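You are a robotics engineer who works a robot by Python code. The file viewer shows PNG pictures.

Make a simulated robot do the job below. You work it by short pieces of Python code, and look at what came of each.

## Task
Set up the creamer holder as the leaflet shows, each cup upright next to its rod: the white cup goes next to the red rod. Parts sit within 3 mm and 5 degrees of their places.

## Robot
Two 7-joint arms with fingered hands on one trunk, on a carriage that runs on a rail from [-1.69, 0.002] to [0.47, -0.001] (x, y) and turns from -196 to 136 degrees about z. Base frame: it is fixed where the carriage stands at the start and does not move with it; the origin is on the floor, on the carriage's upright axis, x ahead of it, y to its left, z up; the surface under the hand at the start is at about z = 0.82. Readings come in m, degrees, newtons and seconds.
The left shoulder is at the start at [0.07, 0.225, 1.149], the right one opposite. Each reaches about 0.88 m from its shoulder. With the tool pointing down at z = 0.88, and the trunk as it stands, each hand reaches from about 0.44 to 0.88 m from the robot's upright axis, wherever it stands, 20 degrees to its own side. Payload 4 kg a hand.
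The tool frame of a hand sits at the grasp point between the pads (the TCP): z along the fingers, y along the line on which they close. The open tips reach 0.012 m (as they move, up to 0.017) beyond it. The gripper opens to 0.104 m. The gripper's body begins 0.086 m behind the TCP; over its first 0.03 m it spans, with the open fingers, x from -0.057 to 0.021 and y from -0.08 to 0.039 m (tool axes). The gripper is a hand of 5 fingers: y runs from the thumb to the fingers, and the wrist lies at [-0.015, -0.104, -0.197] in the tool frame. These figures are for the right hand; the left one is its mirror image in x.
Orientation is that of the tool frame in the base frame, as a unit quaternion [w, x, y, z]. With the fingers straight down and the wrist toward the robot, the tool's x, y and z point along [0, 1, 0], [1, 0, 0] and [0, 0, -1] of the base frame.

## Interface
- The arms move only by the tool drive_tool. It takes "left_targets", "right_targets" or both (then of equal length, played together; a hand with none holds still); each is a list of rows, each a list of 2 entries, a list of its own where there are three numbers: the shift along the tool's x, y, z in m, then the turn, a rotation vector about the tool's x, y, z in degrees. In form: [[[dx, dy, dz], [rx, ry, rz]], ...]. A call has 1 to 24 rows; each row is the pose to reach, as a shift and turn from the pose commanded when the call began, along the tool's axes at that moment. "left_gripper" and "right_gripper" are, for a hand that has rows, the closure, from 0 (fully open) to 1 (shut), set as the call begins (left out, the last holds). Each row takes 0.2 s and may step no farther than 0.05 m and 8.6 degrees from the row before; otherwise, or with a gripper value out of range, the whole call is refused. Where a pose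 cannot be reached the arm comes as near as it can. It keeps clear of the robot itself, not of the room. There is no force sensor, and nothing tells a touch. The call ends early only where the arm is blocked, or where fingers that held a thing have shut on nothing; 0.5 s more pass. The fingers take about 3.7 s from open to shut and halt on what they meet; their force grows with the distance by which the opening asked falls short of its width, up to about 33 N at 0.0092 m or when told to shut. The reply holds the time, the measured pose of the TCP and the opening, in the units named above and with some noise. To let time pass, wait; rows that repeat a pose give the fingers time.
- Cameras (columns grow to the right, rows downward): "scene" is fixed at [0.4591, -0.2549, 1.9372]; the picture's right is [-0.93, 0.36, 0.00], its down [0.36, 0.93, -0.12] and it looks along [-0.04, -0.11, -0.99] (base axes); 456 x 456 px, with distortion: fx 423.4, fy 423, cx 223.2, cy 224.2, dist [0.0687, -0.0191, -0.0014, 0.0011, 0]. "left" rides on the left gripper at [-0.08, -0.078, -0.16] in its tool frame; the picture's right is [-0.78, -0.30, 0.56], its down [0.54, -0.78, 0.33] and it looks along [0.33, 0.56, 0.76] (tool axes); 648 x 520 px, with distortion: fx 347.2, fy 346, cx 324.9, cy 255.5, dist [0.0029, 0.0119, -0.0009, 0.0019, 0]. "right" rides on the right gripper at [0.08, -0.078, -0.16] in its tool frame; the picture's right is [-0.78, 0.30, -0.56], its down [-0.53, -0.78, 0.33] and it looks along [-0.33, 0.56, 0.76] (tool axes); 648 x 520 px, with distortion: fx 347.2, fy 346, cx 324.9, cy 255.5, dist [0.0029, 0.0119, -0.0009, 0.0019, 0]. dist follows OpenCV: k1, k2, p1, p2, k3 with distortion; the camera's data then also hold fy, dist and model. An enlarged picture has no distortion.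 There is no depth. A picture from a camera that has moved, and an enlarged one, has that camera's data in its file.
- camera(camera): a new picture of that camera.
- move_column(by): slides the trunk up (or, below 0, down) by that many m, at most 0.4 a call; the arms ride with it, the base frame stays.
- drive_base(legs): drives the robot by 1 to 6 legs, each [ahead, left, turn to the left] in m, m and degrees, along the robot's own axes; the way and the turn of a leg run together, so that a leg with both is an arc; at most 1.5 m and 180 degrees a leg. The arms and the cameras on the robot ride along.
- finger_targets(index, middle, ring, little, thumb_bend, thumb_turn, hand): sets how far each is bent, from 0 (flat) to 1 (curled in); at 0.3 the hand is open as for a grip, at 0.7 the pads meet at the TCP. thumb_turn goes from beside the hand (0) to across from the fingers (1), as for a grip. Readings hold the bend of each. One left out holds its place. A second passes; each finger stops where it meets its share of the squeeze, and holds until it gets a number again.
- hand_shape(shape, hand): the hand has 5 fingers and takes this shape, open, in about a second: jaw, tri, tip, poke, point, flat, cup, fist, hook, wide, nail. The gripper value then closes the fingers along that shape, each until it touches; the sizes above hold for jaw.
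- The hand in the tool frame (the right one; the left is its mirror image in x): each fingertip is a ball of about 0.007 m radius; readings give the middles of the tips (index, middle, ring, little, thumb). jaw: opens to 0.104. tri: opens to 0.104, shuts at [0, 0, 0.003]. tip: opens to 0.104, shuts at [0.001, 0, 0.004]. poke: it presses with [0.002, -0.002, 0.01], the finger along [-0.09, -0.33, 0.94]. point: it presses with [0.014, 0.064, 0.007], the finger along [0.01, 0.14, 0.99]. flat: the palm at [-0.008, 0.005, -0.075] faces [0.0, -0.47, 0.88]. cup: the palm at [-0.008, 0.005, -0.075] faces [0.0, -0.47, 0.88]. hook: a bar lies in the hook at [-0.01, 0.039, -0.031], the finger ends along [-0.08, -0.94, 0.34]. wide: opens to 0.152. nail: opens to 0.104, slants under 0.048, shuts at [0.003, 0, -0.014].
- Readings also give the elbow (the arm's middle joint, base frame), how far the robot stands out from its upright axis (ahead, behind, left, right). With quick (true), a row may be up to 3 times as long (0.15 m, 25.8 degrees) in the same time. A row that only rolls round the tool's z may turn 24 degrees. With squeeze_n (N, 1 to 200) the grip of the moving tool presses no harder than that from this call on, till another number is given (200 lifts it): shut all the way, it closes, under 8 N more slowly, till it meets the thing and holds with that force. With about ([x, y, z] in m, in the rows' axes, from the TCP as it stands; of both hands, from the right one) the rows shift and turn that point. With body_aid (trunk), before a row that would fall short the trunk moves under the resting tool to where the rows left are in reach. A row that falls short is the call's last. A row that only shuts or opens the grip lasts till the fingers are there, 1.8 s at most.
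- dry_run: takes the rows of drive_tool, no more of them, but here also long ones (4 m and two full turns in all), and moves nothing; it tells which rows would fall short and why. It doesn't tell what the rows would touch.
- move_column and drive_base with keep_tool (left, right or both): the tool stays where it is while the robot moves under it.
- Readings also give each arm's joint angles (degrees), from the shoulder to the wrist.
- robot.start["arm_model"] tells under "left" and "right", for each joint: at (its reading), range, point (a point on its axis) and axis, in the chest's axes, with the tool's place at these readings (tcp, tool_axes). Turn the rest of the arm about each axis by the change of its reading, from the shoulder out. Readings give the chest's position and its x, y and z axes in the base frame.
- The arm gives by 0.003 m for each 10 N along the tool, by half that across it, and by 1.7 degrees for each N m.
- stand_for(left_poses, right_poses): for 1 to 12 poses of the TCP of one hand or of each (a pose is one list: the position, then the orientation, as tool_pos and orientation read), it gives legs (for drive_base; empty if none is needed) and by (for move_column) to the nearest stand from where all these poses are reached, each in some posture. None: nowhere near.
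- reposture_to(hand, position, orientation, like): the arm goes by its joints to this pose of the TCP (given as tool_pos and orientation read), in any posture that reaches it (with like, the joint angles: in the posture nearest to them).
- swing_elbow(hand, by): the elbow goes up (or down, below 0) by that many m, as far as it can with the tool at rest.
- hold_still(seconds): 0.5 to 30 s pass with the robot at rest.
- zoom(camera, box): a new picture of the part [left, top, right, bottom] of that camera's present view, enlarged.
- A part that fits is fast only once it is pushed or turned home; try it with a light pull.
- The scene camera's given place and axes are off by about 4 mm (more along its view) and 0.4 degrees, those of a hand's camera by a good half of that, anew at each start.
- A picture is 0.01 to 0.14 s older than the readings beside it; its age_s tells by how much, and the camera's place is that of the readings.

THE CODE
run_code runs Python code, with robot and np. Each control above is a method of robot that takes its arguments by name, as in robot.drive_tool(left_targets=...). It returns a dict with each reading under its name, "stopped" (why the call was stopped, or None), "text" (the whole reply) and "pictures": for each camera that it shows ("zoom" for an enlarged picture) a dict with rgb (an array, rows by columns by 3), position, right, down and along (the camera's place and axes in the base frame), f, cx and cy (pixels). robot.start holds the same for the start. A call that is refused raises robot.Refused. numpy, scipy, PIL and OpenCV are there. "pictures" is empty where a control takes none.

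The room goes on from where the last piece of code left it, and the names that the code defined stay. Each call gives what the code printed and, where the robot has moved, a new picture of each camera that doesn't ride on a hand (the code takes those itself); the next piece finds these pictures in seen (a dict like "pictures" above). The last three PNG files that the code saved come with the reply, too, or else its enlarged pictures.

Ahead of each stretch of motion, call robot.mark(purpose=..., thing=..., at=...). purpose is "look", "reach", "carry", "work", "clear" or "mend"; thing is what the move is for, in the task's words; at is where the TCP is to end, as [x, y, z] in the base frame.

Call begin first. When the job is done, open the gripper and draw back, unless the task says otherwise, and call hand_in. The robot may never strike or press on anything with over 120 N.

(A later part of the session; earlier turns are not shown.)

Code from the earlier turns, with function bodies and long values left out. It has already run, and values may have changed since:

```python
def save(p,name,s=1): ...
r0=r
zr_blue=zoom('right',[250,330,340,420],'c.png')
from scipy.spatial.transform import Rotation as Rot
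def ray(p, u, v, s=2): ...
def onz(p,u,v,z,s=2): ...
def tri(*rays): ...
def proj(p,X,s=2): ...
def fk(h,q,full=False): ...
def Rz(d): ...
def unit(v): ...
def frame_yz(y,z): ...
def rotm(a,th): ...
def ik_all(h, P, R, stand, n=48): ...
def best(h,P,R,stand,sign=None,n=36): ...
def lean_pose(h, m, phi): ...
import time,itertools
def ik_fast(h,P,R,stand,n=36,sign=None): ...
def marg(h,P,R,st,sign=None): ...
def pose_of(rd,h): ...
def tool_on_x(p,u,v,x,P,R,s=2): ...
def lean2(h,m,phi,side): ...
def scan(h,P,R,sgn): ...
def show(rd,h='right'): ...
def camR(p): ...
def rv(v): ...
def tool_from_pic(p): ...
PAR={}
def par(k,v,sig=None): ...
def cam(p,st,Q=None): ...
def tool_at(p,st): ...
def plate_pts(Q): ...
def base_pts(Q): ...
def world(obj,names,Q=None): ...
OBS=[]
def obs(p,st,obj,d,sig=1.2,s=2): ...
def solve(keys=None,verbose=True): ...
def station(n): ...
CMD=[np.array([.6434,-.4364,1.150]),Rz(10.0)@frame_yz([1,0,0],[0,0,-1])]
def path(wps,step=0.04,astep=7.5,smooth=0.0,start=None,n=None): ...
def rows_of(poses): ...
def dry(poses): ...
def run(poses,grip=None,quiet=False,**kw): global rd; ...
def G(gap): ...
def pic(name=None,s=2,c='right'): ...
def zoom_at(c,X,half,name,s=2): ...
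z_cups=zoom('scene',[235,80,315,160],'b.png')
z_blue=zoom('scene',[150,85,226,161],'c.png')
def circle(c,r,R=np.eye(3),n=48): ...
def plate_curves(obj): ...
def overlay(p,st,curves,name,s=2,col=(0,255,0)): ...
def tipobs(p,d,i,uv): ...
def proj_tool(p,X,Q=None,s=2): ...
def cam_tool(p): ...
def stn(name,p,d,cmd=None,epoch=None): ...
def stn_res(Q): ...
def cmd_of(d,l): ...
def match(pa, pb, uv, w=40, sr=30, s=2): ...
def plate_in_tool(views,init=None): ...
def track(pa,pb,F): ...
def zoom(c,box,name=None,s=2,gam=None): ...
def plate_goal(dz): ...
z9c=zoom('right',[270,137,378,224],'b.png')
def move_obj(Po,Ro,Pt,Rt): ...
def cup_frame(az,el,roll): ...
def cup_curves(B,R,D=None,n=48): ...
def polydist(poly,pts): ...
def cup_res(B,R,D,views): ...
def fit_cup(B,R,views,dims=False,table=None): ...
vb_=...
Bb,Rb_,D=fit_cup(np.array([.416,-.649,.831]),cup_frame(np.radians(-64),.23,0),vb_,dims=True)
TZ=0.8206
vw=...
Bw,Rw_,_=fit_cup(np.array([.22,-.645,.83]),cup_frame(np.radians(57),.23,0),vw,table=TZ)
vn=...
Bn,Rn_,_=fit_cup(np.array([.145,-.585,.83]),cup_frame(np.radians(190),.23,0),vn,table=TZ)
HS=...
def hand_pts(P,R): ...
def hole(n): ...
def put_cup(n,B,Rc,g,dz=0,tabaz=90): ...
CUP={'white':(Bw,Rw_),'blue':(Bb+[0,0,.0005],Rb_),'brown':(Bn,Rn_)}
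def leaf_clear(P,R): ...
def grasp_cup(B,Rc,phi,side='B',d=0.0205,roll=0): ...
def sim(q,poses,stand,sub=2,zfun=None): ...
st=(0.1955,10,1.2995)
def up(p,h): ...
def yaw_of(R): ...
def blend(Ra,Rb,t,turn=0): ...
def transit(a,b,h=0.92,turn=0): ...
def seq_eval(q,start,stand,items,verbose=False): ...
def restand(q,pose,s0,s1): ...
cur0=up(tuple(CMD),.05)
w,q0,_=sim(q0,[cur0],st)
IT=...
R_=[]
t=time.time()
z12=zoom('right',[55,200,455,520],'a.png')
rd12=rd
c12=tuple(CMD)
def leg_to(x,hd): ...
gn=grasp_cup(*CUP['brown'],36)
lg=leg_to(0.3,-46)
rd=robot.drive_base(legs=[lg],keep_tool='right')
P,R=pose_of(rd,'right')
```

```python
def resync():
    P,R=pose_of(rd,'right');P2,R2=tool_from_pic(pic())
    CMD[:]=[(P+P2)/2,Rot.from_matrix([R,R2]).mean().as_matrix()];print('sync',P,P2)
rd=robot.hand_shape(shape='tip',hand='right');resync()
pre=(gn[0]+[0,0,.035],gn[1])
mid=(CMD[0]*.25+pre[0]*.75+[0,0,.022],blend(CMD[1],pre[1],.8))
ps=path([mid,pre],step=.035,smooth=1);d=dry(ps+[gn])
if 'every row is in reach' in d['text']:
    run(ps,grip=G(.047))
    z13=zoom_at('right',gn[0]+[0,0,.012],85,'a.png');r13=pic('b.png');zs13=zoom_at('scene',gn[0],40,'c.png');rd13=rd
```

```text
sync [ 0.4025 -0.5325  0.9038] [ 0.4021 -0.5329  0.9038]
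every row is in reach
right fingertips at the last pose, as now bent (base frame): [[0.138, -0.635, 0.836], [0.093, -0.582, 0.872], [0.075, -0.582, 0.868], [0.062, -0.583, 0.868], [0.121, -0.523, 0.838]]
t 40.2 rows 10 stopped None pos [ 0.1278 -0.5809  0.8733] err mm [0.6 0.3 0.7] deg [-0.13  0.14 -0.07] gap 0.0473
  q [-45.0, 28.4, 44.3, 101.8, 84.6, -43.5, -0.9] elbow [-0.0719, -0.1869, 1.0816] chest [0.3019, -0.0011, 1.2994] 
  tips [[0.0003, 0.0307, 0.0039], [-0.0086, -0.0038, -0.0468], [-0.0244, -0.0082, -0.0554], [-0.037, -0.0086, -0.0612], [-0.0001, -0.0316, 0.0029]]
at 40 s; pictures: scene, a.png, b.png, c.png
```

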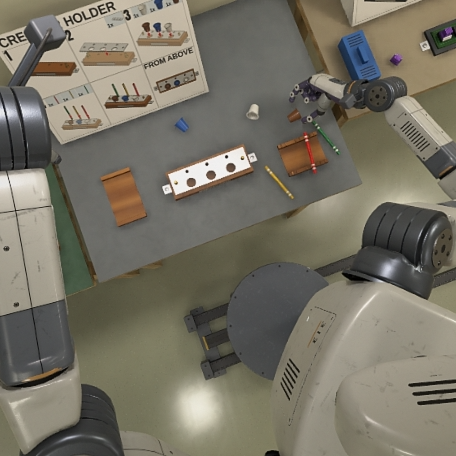

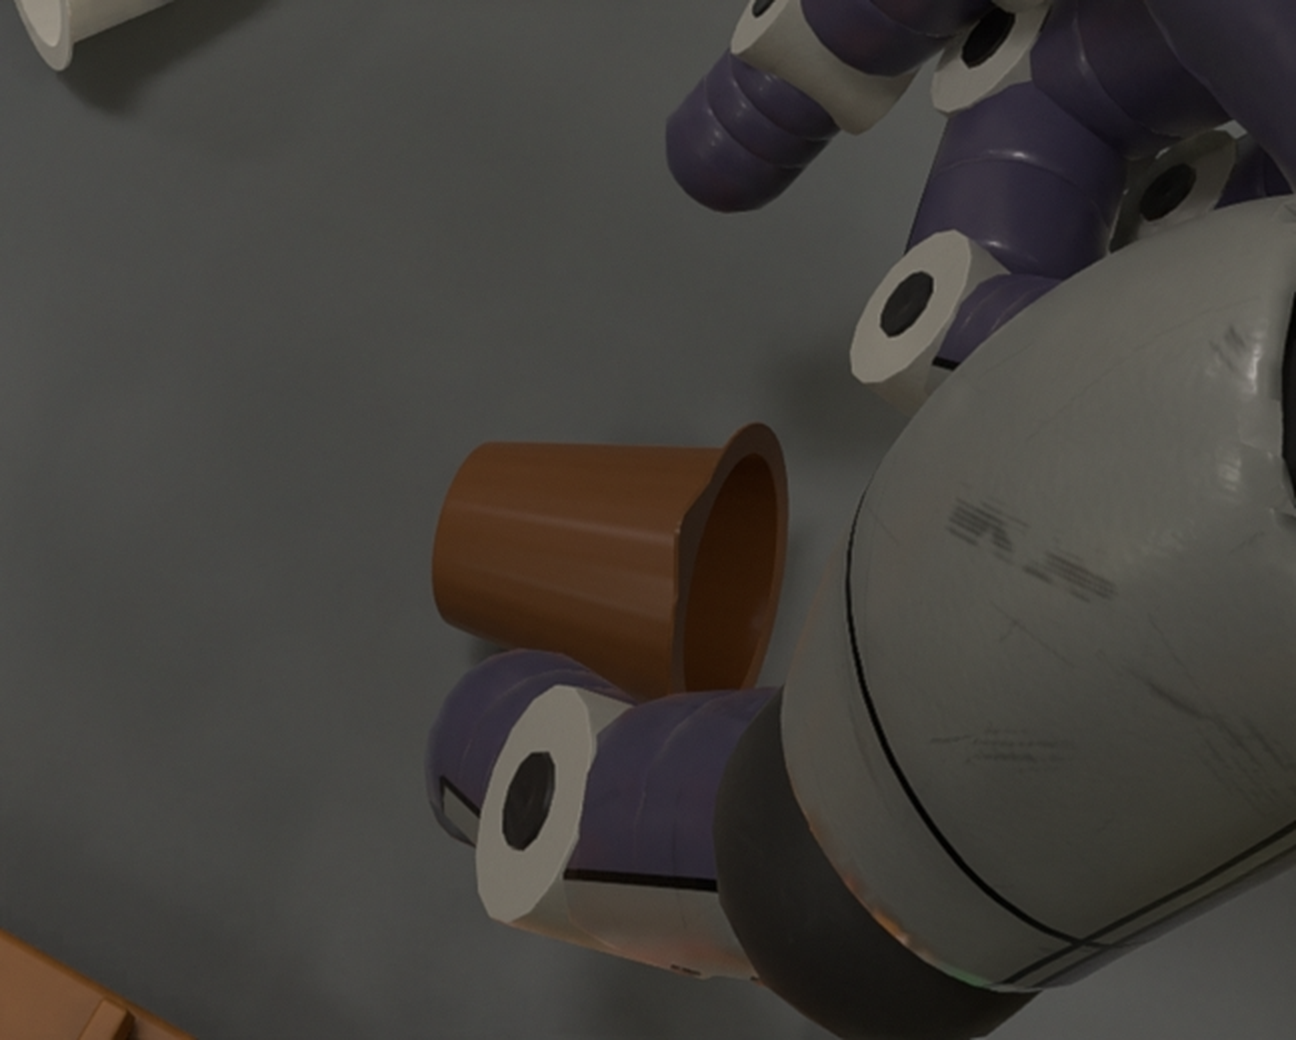

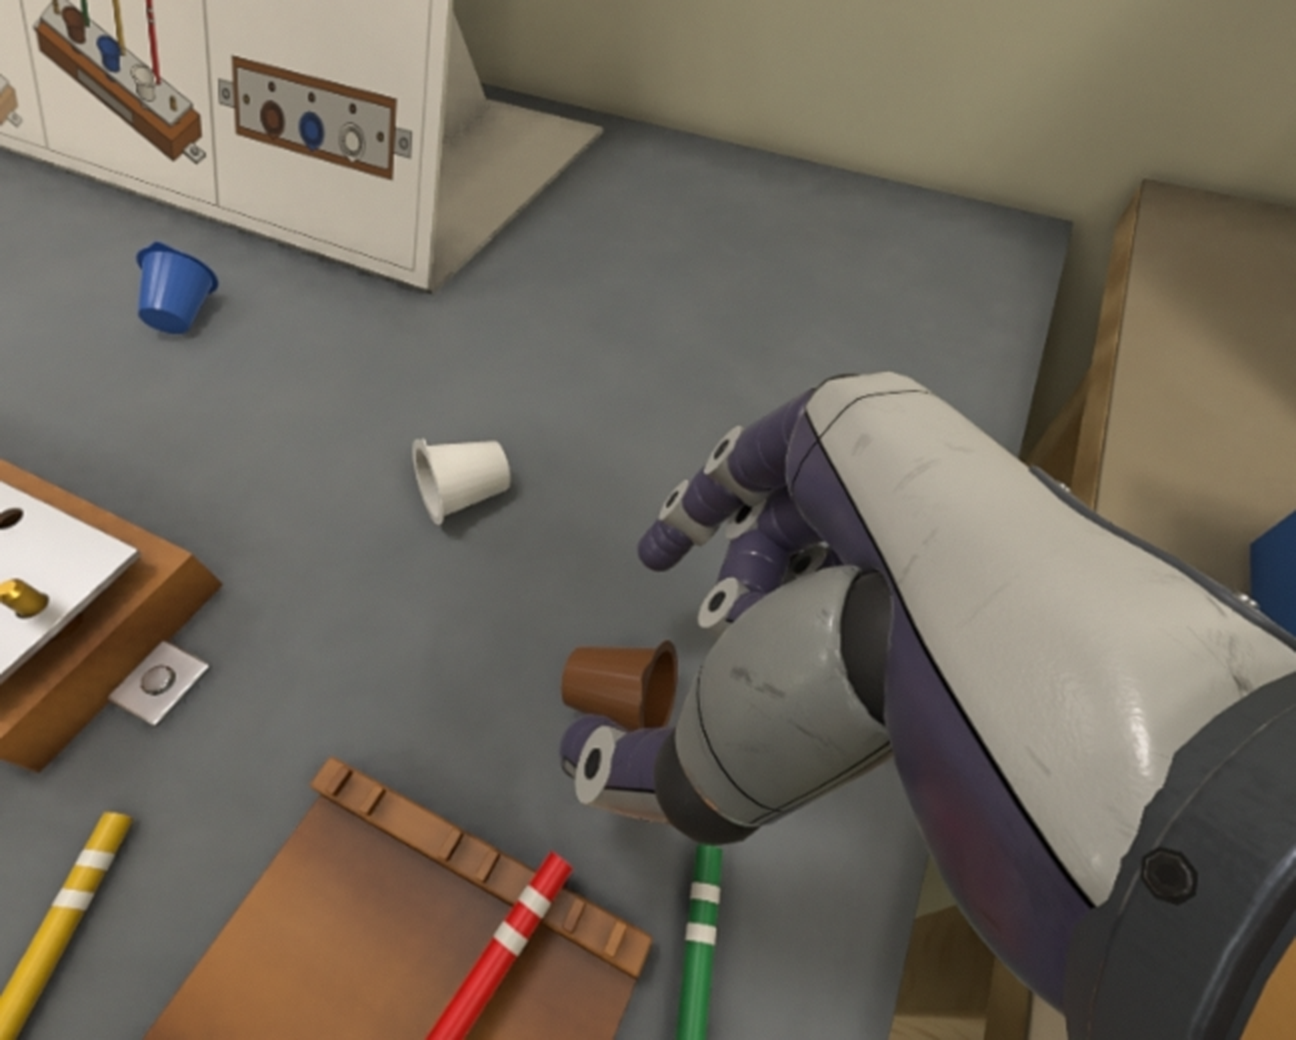

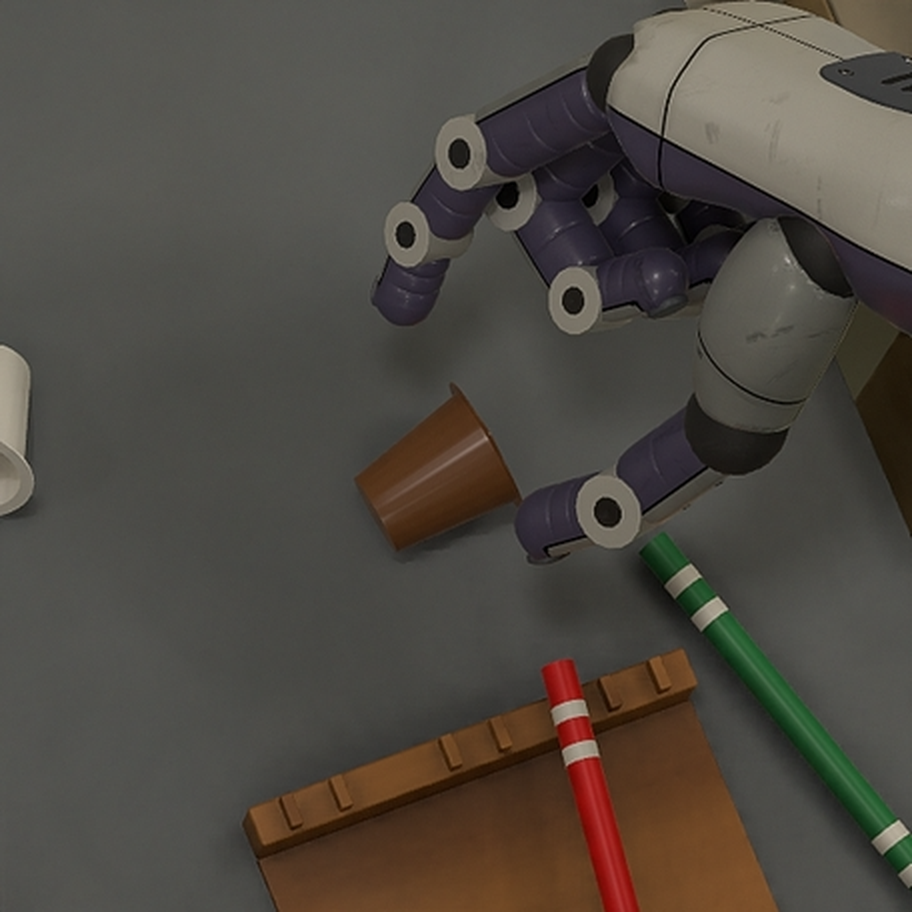

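```python
z13w=zoom('right',[180,195,290,283],'a.png');z13b=zoom('right',[0,250,180,400],'b.png');z13r=zoom('right',[140,365,380,520],'c.png');z13y=zoom('right',[0,395,150,520])
stn('13',z13,rd13,tuple(CMD),'b')
print(proj(cam(z13b,'13'),world('base',['b2','tab3','tab4','pin2'])),proj(cam(z13b,'13'),world('plate5',['c1'])))
```

```text
[[661.3881 181.2718]
 [713.0037 565.1481]
 [527.37   768.036 ]
 [ 29.4038 297.3695]] [464.6063 160.2569]
at 40 s; pictures: a.png, b.png, c.png
```

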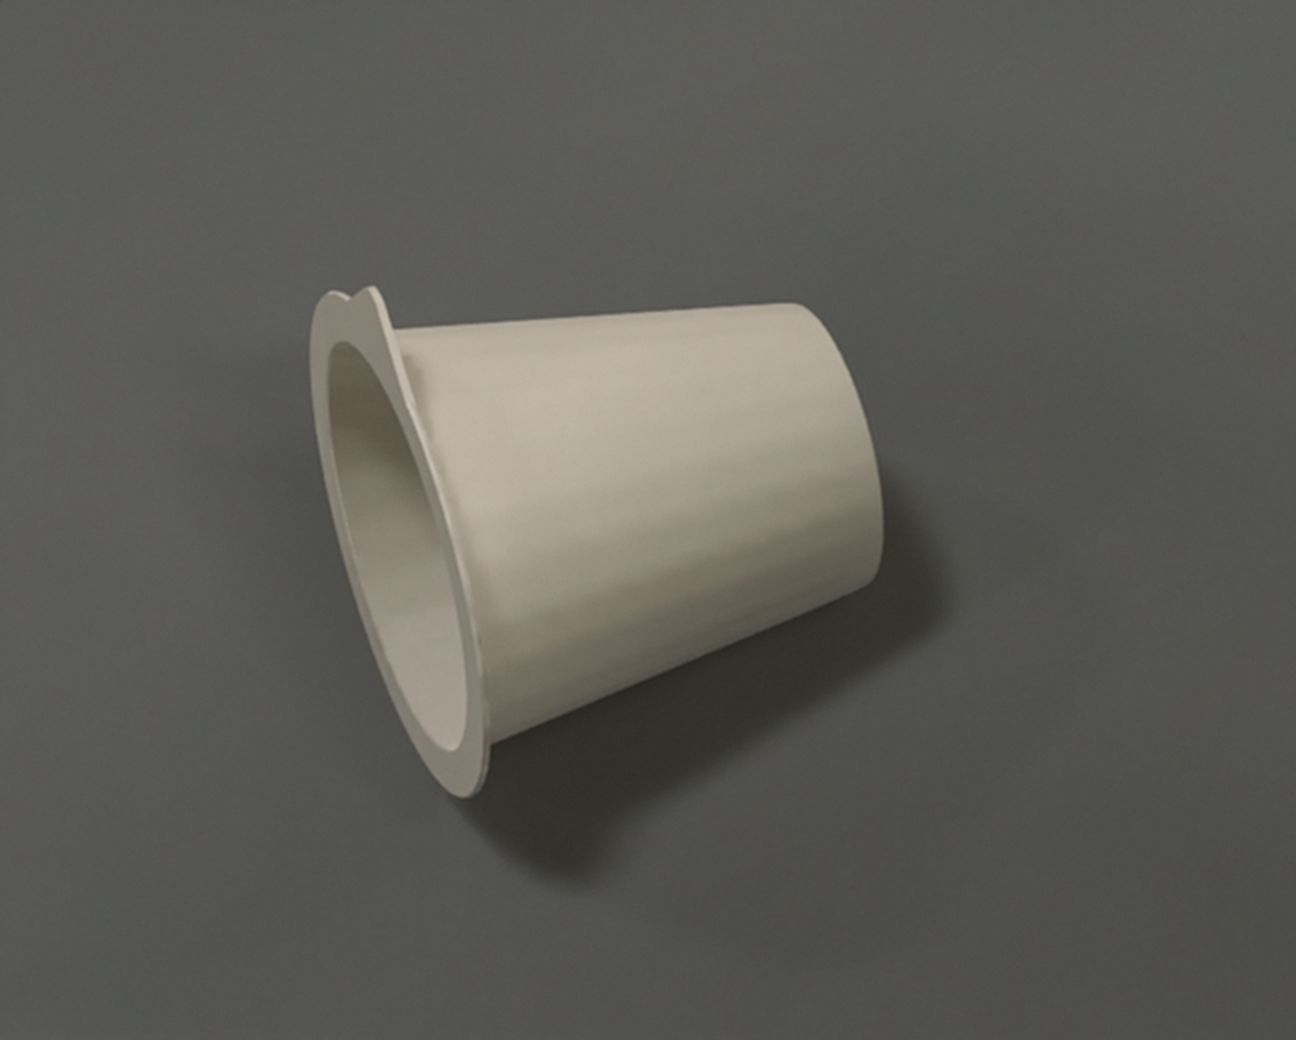

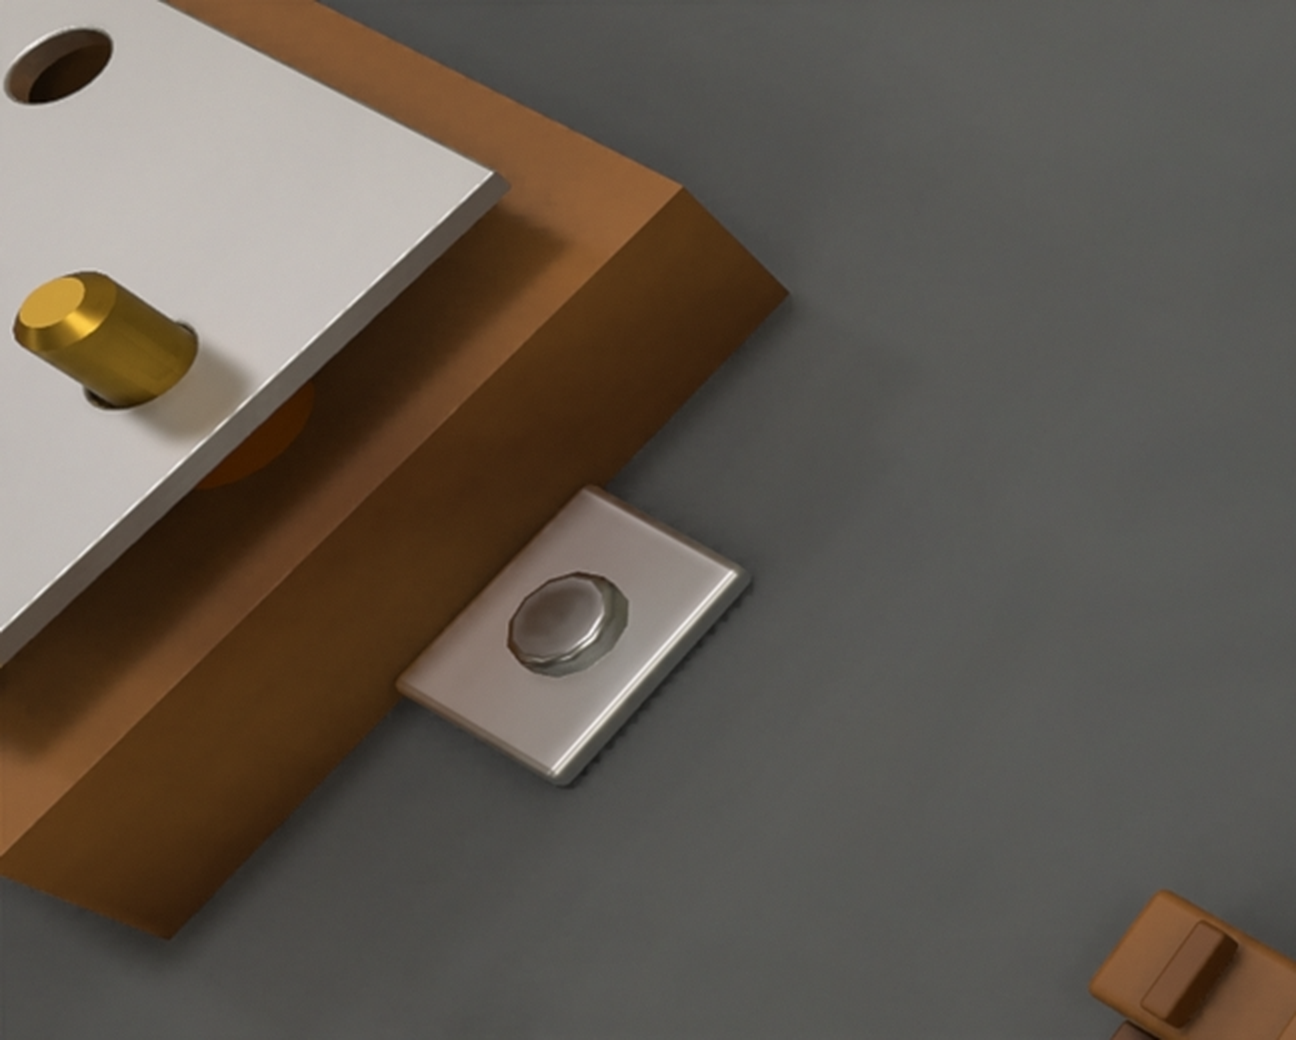

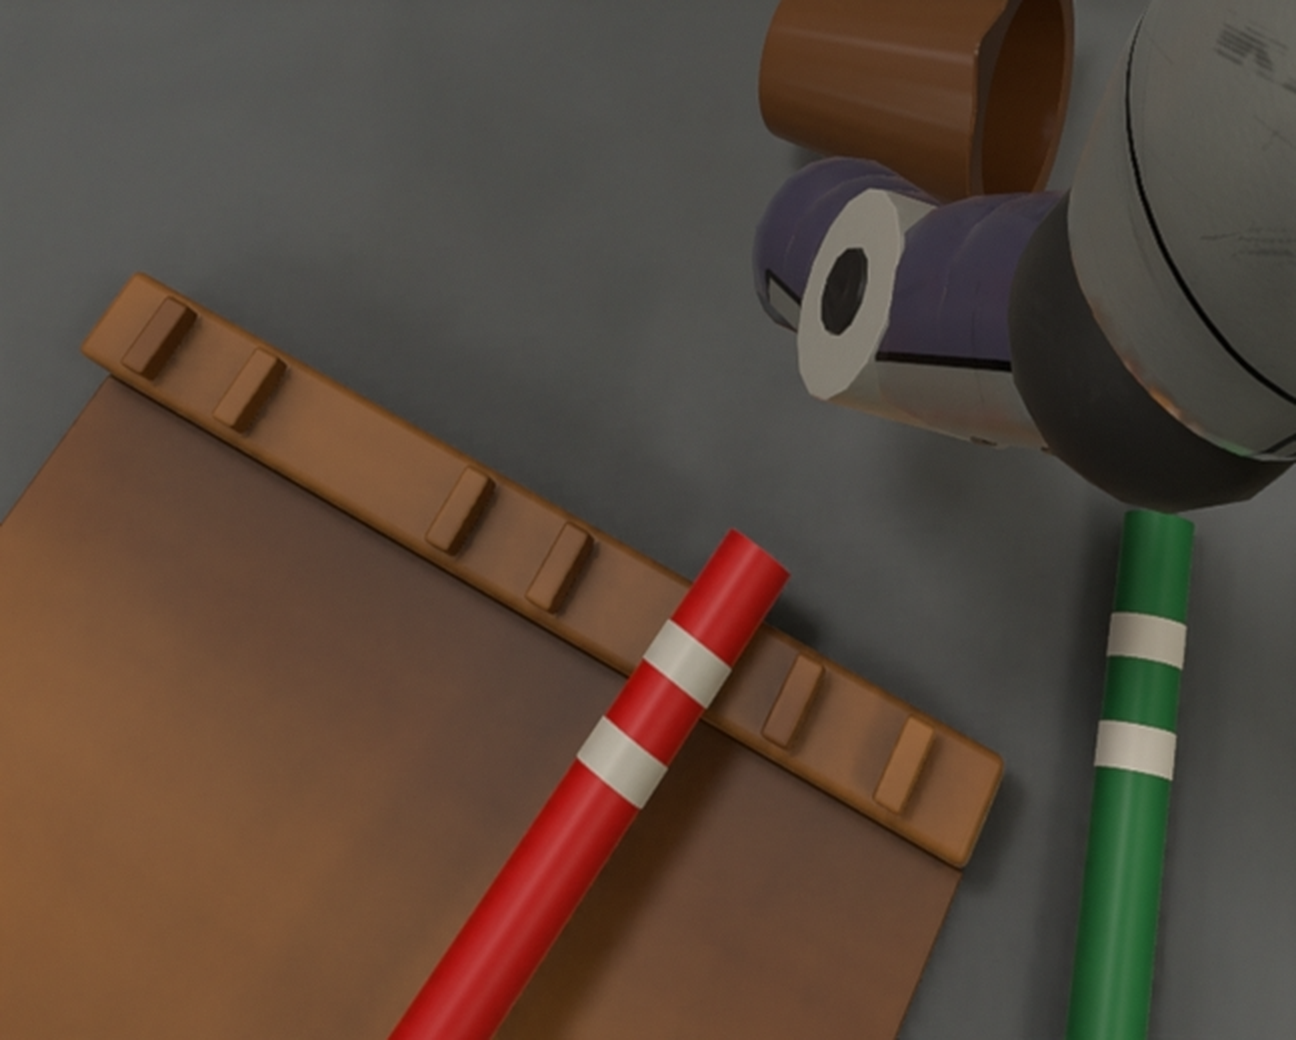

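```python
obs(z13b,'13','base',dict(b2=(683,186),tab3=(741,569),tab4=(555,780),pin2=(52,301)),sig=2)
obs(z13b,'13','plate5',dict(c1=(496,170),s1=(59,65)),sig=2)
par('pt_k1',[.19,-.515,.845]);par('pt_k2',[.1,-.515,.845]);par('pt_red1',[.128,-.526,.85]);par('pt_lf',[.322,-.73,.826])
obs(z13r,'13','free',dict(k1=(137,269),k2=(1006,761),red1=(763,552)),sig=2.5);obs(zs13,'scene','free',dict(k1=(248,809),k2=(683,647),red1=(558,661)),sig=1.5)
obs(z_blue,'scene','free',dict(lf=(706,78)),sig=1.5);obs(r13,'13','free',dict(lf=(429,289)));obs(r0,'0','free',dict(lf=(613,929)))
t=time.time();solve(verbose=False);print(time.time()-t,[ (k,PAR[k]) for k in ('st_13','ep_b','mount','scene','plate5','base','pt_red1','pt_k1')])
print([round(float(np.sqrt(np.mean((proj(cam(p,st),world(obj,n),s)-uv)**2))),1) for p,st,obj,n,uv,sig,s in OBS[-8:]])
vn=[(cam(z_cups,'scene'),vn[0][1]),(cam(z13,'13'),dict(bottom=[(470,452),(442,510),(432,575),(441,617)],flange=[(758,423),(780,445),(789,510),(777,615),(730,440)],side=[(520,443),(700,448),(480,639),(610,688)],tab=(677,532),w=.8))]
Bn,Rn_,_=fit_cup(Bn,Rn_,vn,table=TZ)
vw=[(cam(z_cups,'scene'),vw[0][1]),(cam(z13w,'13'),dict(bottom=[(815,315),(855,385),(879,480),(882,550)],flange=[(333,290),(310,350),(325,490),(380,670),(430,768),(465,798),(485,775),(470,570)],side=[(420,327),(760,304),(510,738),(840,597)],tab=(373,286),w=.6))]
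Bw,Rw_,_=fit_cup(Bw,Rw_,vw,table=TZ)
vb_=[(cam(p,s_),v[1]) for (p,s_),v in zip(((z9c,'9'),(zr_blue,'0'),(z_blue,'scene')),vb_)];Bb,Rb_,_=fit_cup(Bb,Rb_,vb_,table=TZ)
CUP={'white':(Bw,Rw_),'blue':(Bb,Rb_),'brown':(Bn,Rn_)}
print(tool_at(z13,'13')[0]-CMD[0])
```

```text
8.489226341247559 [('st_13', array([ 0.0013,  0.0007, -0.0004,  0.0006, -0.0011, -0.0001])), ('ep_b', array([ 0.0006, -0.0005,  0.0004, -0.0008,  0.0013, -0.0006])), ('mount', array([-0.0002,  0.0004,  0.0004, -0.0027,  0.0036, -0.0007])), ('scene', array([-0.0016,  0.001 ,  0.0037, -0.0007,  0.0001, -0.0028])), ('plate5', array([ 0.3989, -0.5174,  0.8536,  0.0021, -0.0003, -0.0001])), ('base', array([ 0.399 , -0.5177,  0.8416, -0.0026])), ('pt_red1', array([ 0.1241, -0.5275,  0.8372])), ('pt_k1', array([ 0.2036, -0.5222,  0.8314]))]
[0.6, 1.7, 1.3, 0.9, 0.8, 0.1, 0.1, 0.4]
rms 1.19 B [ 0.1487 -0.5776  0.8302] axis [-0.962  -0.146   0.2306] tab [0.1979 0.2088 0.9577] low 0.8204 0.8204 []
rms 1.26 B [ 0.221  -0.6437  0.8296] axis [0.5434 0.8054 0.2367] tab [-0.0375 -0.2584  0.9653] low 0.8198 0.82 []
rms 1.39 B [ 0.4151 -0.6499  0.8286] axis [ 0.4272 -0.8739  0.2317] tab [-0.2078  0.1545  0.9659] low 0.8189 0.8189 []
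[ 0.0008 -0.0007  0.0005]
at 40 s; pictures: none, as the robot has not moved
```

```python
TZ=0.8199
BIAS=np.array([.0007,-.0005,.0005])
gn=grasp_cup(*CUP['brown'],36,d=.021)
run(path([(gn[0]-BIAS,gn[1])],step=.018),quiet=True)
z14=zoom_at('right',gn[0],75,'a.png')
def cup_fit_score(p,B,R,name): overlay(p,'x',cup_curves(B,R),name)
cup_fit_score(z14,Bn,Rn_,'a.png')
```

```text
t 41.3 rows 3 stopped None pos [ 0.1259 -0.5795  0.8375] err mm [0.5 1.  0.4] deg [-0.03  0.25 -0.07] gap 0.0473
at 41 s; pictures: scene, a.png
```

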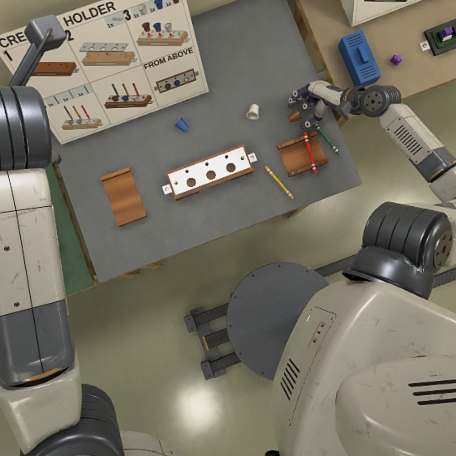

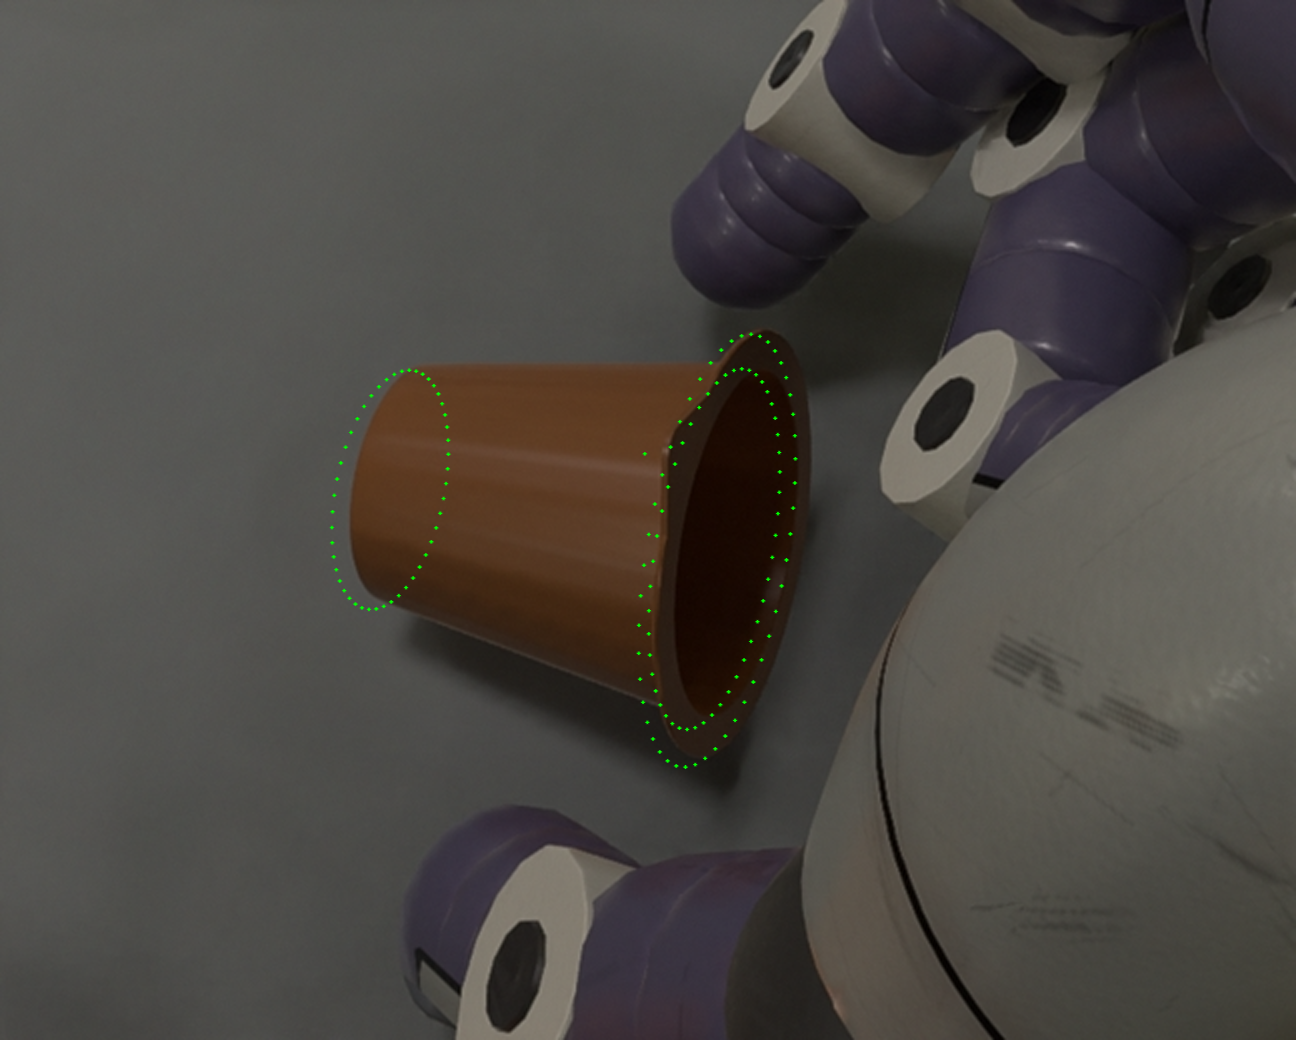

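```python
def to_tool(B,R,g=None):
    P,Rg_=g or CMD;return Rg_.T@(B-P),Rg_.T@R
Bt,Rt,_=fit_cup(*to_tool(Bn,Rn_),[(cam_tool(z14),dict(bottom=[(400,375),(365,440),(350,520),(362,583)],flange=[(766,329),(797,360),(811,460),(795,590),(750,710),(700,757),(668,730)],side=[(450,364),(690,363),(420,620),(630,695)],tab=(664,453)))])
print('axis point at 21 mm',Bt+Rt[:,2]*.021)
```

```text
rms 1.35 B [0.0144 0.0009 0.0195] axis [-0.6599 -0.0005 -0.7514] tab [ 0.737  -0.1951 -0.6471] low 0.0129 -0.0141 []
axis point at 21 mm [0.0005 0.0009 0.0037]
at 41 s; pictures: none, as the robot has not moved
```

```python
run([tuple(CMD)],grip=1.0,squeeze_n=4)
z15=zoom('right',[228,243,414,393],'a.png')
if 0.018<rd['right_finger_gap']<0.031:
    robot.mark(purpose='carry',thing='brown cup',at=put_cup('brown',Bn,Rn_,gn)[0].round(4).tolist())
    run(path([up(CMD,.04)],step=.015))
    z16=zoom('right',[228,243,414,393],'b.png');zs16=zoom_at('scene',CMD[0],38,'c.png')
```

```text
t 43.3 rows 1 stopped None pos [ 0.1259 -0.5796  0.8373] err mm [0.5 0.9 0.2] deg [-0.03  0.25 -0.07] gap 0.0194
  q [-41.9, 26.9, 41.4, 96.3, 86.0, -42.2, -7.3] elbow [-0.0632, -0.1869, 1.0676] chest [0.3018, -0.0011, 1.2994] 
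  tips [[0.0011, 0.0144, 0.0033], [-0.0086, -0.0031, -0.0519], [-0.0245, -0.0068, -0.0606], [-0.036, -0.0076, -0.0662], [0.0003, -0.0203, 0.003]]
t 44.5 rows 4 stopped None pos [ 0.1257 -0.5795  0.8793] err mm [0.3 1.  2.2] deg [-0.18  0.35  0.01] gap 0.0189
  q [-45.8, 28.2, 45.2, 102.6, 84.7, -44.0, -0.6] elbow [-0.0739, -0.1837, 1.0829] chest [0.3018, -0.0011, 1.2994] 
  tips [[0.0011, 0.0144, 0.0033], [-0.008, -0.0028, -0.0538], [-0.0249, -0.0061, -0.0628], [-0.0358, -0.0075, -0.0678], [0.0003, -0.0203, 0.003]]
at 45 s; pictures: scene, a.png, b.png, c.png
```

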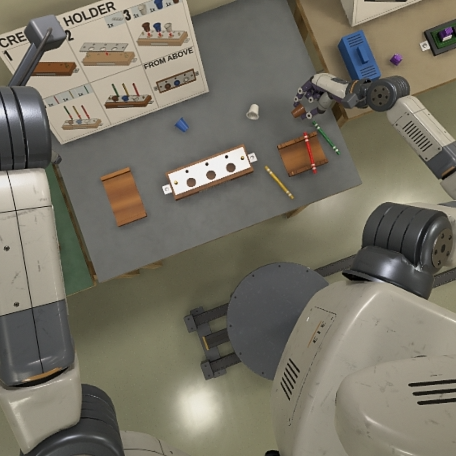

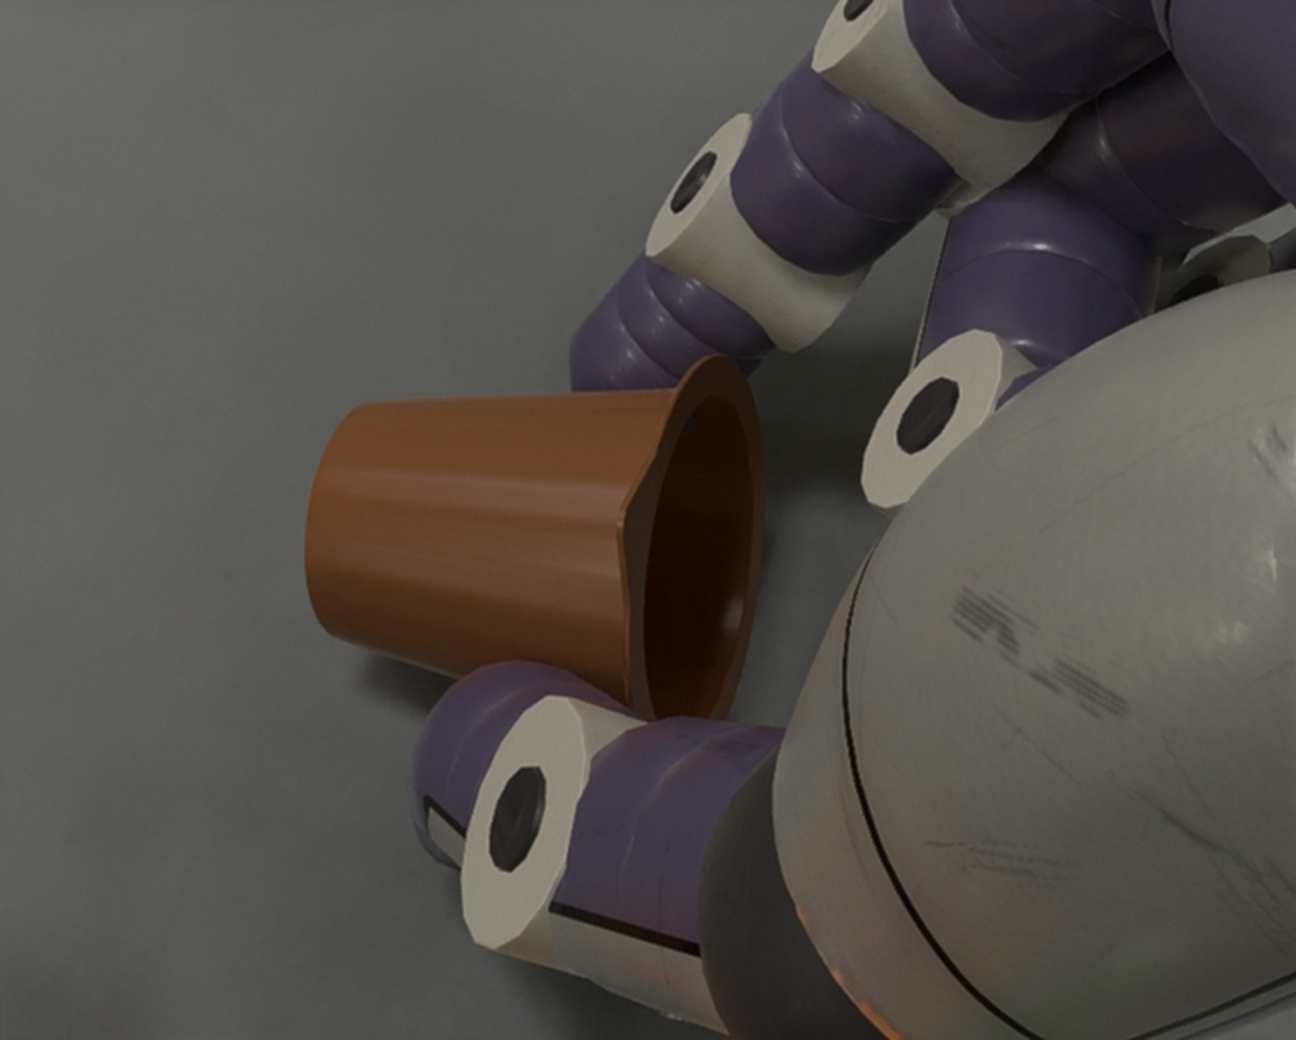

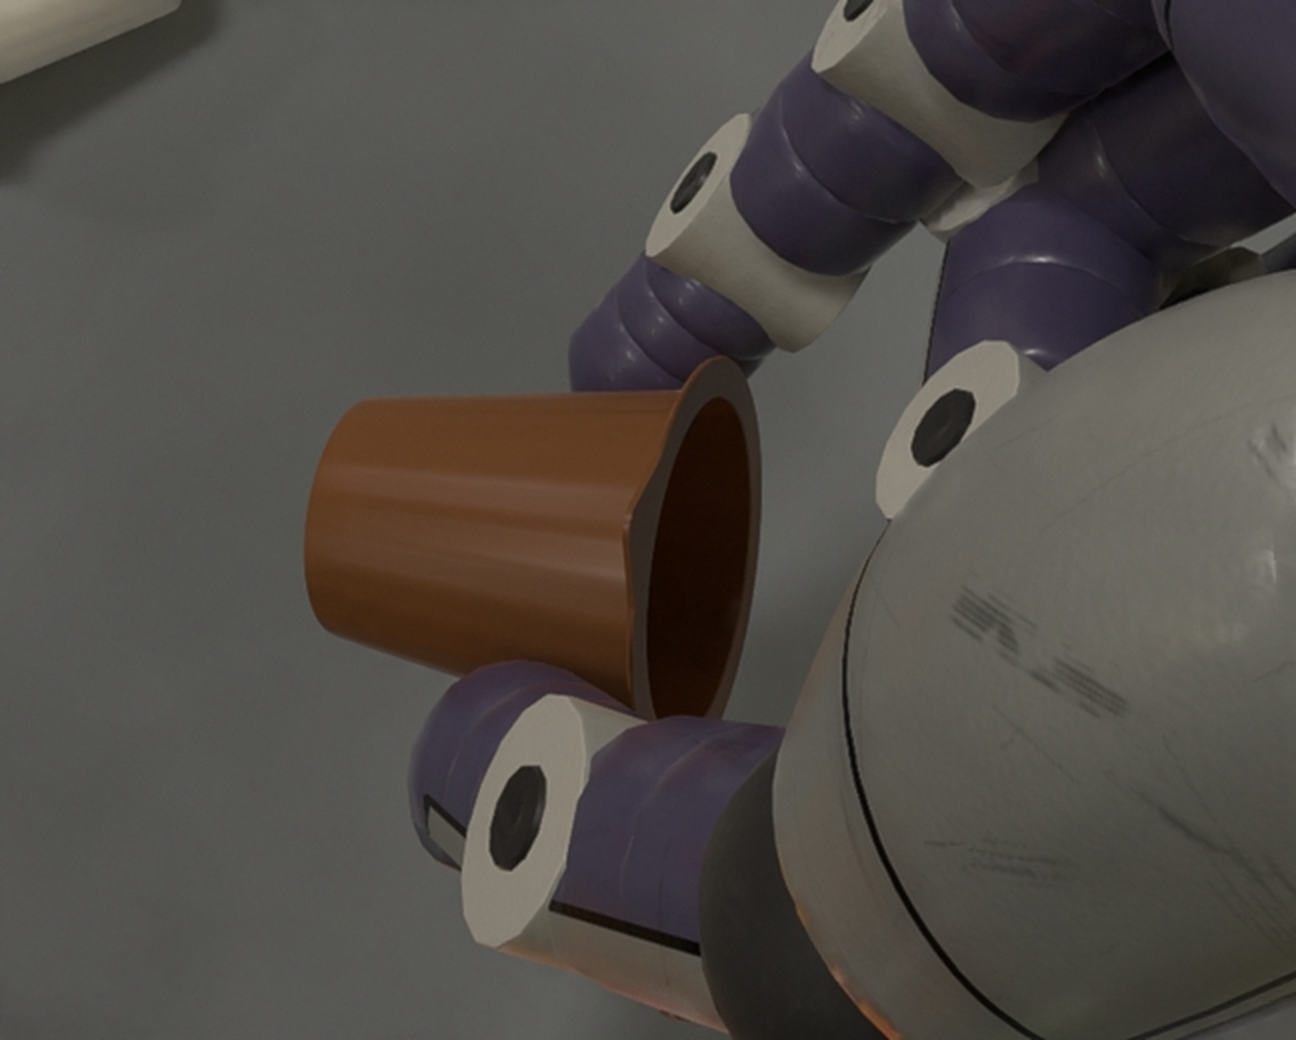

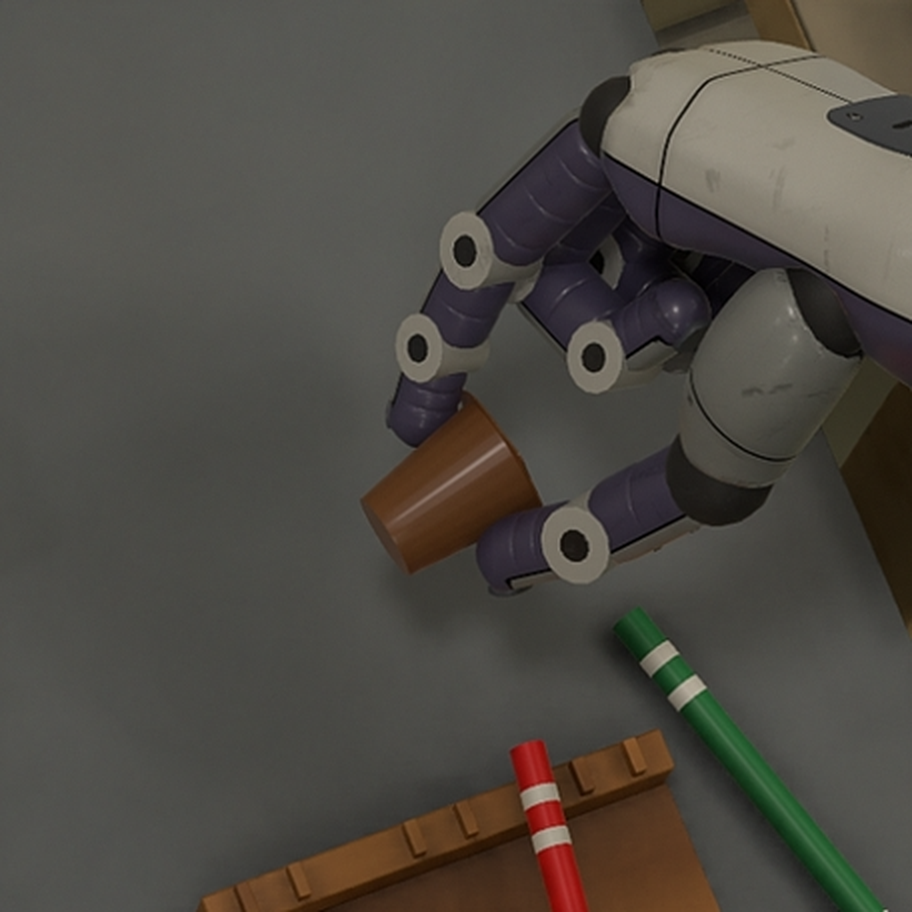

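```python
Bt,Rt,_=fit_cup(Bt,Rt,[(cam_tool(z16),dict(bottom=[(348,410),(318,475),(304,550),(316,618)],flange=[(720,355),(748,385),(761,480),(752,610),(727,705),(690,377)],side=[(400,399),(560,393),(660,391),(360,643),(450,673)],tab=(625,520)))])
print('axis point at 21 mm',Bt+Rt[:,2]*.021)
def hole(n): return world('plate5',[{'white':'big1','blue':'big2','brown':'big3'}[n]])[0]
def cup_goal(n,dz):
    R=Rz(90)@Rt.T;B=hole(n).copy();B[2]=PAR['base'][2]+dz;return B-R@Bt-BIAS,R
def arc(a,b,h,turn=0,ts=(.12,.35,.65,.88)):
    W=[]
    for t in ts:
        P=a[0]*(1-t)+b[0]*t;P[2]=h;W.append((P,blend(a[1],b[1],t,turn)))
    return W+[b]
def clear_z(ps):
    return min((hand_pts(*p)[:,2]-HS[:,3]).min() for p in ps)
tg=cup_goal('brown',.024);print(tg[0],yaw_of(tg[1]))
ps=path(arc(CMD,tg,.91),step=.03,smooth=1);print(len(ps),clear_z(ps));d=dry(ps+[cup_goal('brown',0)])
if 'every row is in reach' in d['text']:
    run(ps);rd17=rd
    z17=zoom('right',[150,230,414,443],'a.png');r17=pic('b.png');zs17=zoom_at('scene',CMD[0],38,'c.png')
```

```text
rms 1.95 B [ 0.0134 -0.0032  0.0199] axis [-0.6723  0.0464 -0.7388] tab [ 0.6927 -0.3124 -0.65  ] low 0.0131 -0.0136 []
axis point at 21 mm [-0.0007 -0.0022  0.0044]
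[ 0.4563 -0.502   0.8889] (np.float64(-19.250664028588016), array([-0.7133,  0.1952,  0.    ]))
15 0.8735769531643851
every row is in reach
right fingertips at the last pose, as now bent (base frame): [[0.471, -0.508, 0.863], [0.462, -0.471, 0.911], [0.456, -0.476, 0.929], [0.453, -0.48, 0.94], [0.436, -0.497, 0.863]]
t 48.0 rows 15 stopped None pos [ 0.4569 -0.5012  0.89  ] err mm [0.6 0.8 1.1] deg [-0.08  0.01  0.14] gap 0.0193
  q [-11.7, 13.2, -17.2, 122.0, -23.9, -60.7, -15.2] elbow [0.1028, -0.2209, 0.9716] chest [0.3017, -0.0009, 1.2993] 
  tips [[0.0011, 0.0144, 0.0033], [-0.008, -0.0028, -0.0548], [-0.0249, -0.0061, -0.0628], [-0.0358, -0.0075, -0.0678], [0.0021, -0.0214, 0.0039]]
at 48 s; pictures: scene, a.png, b.png, c.png
```

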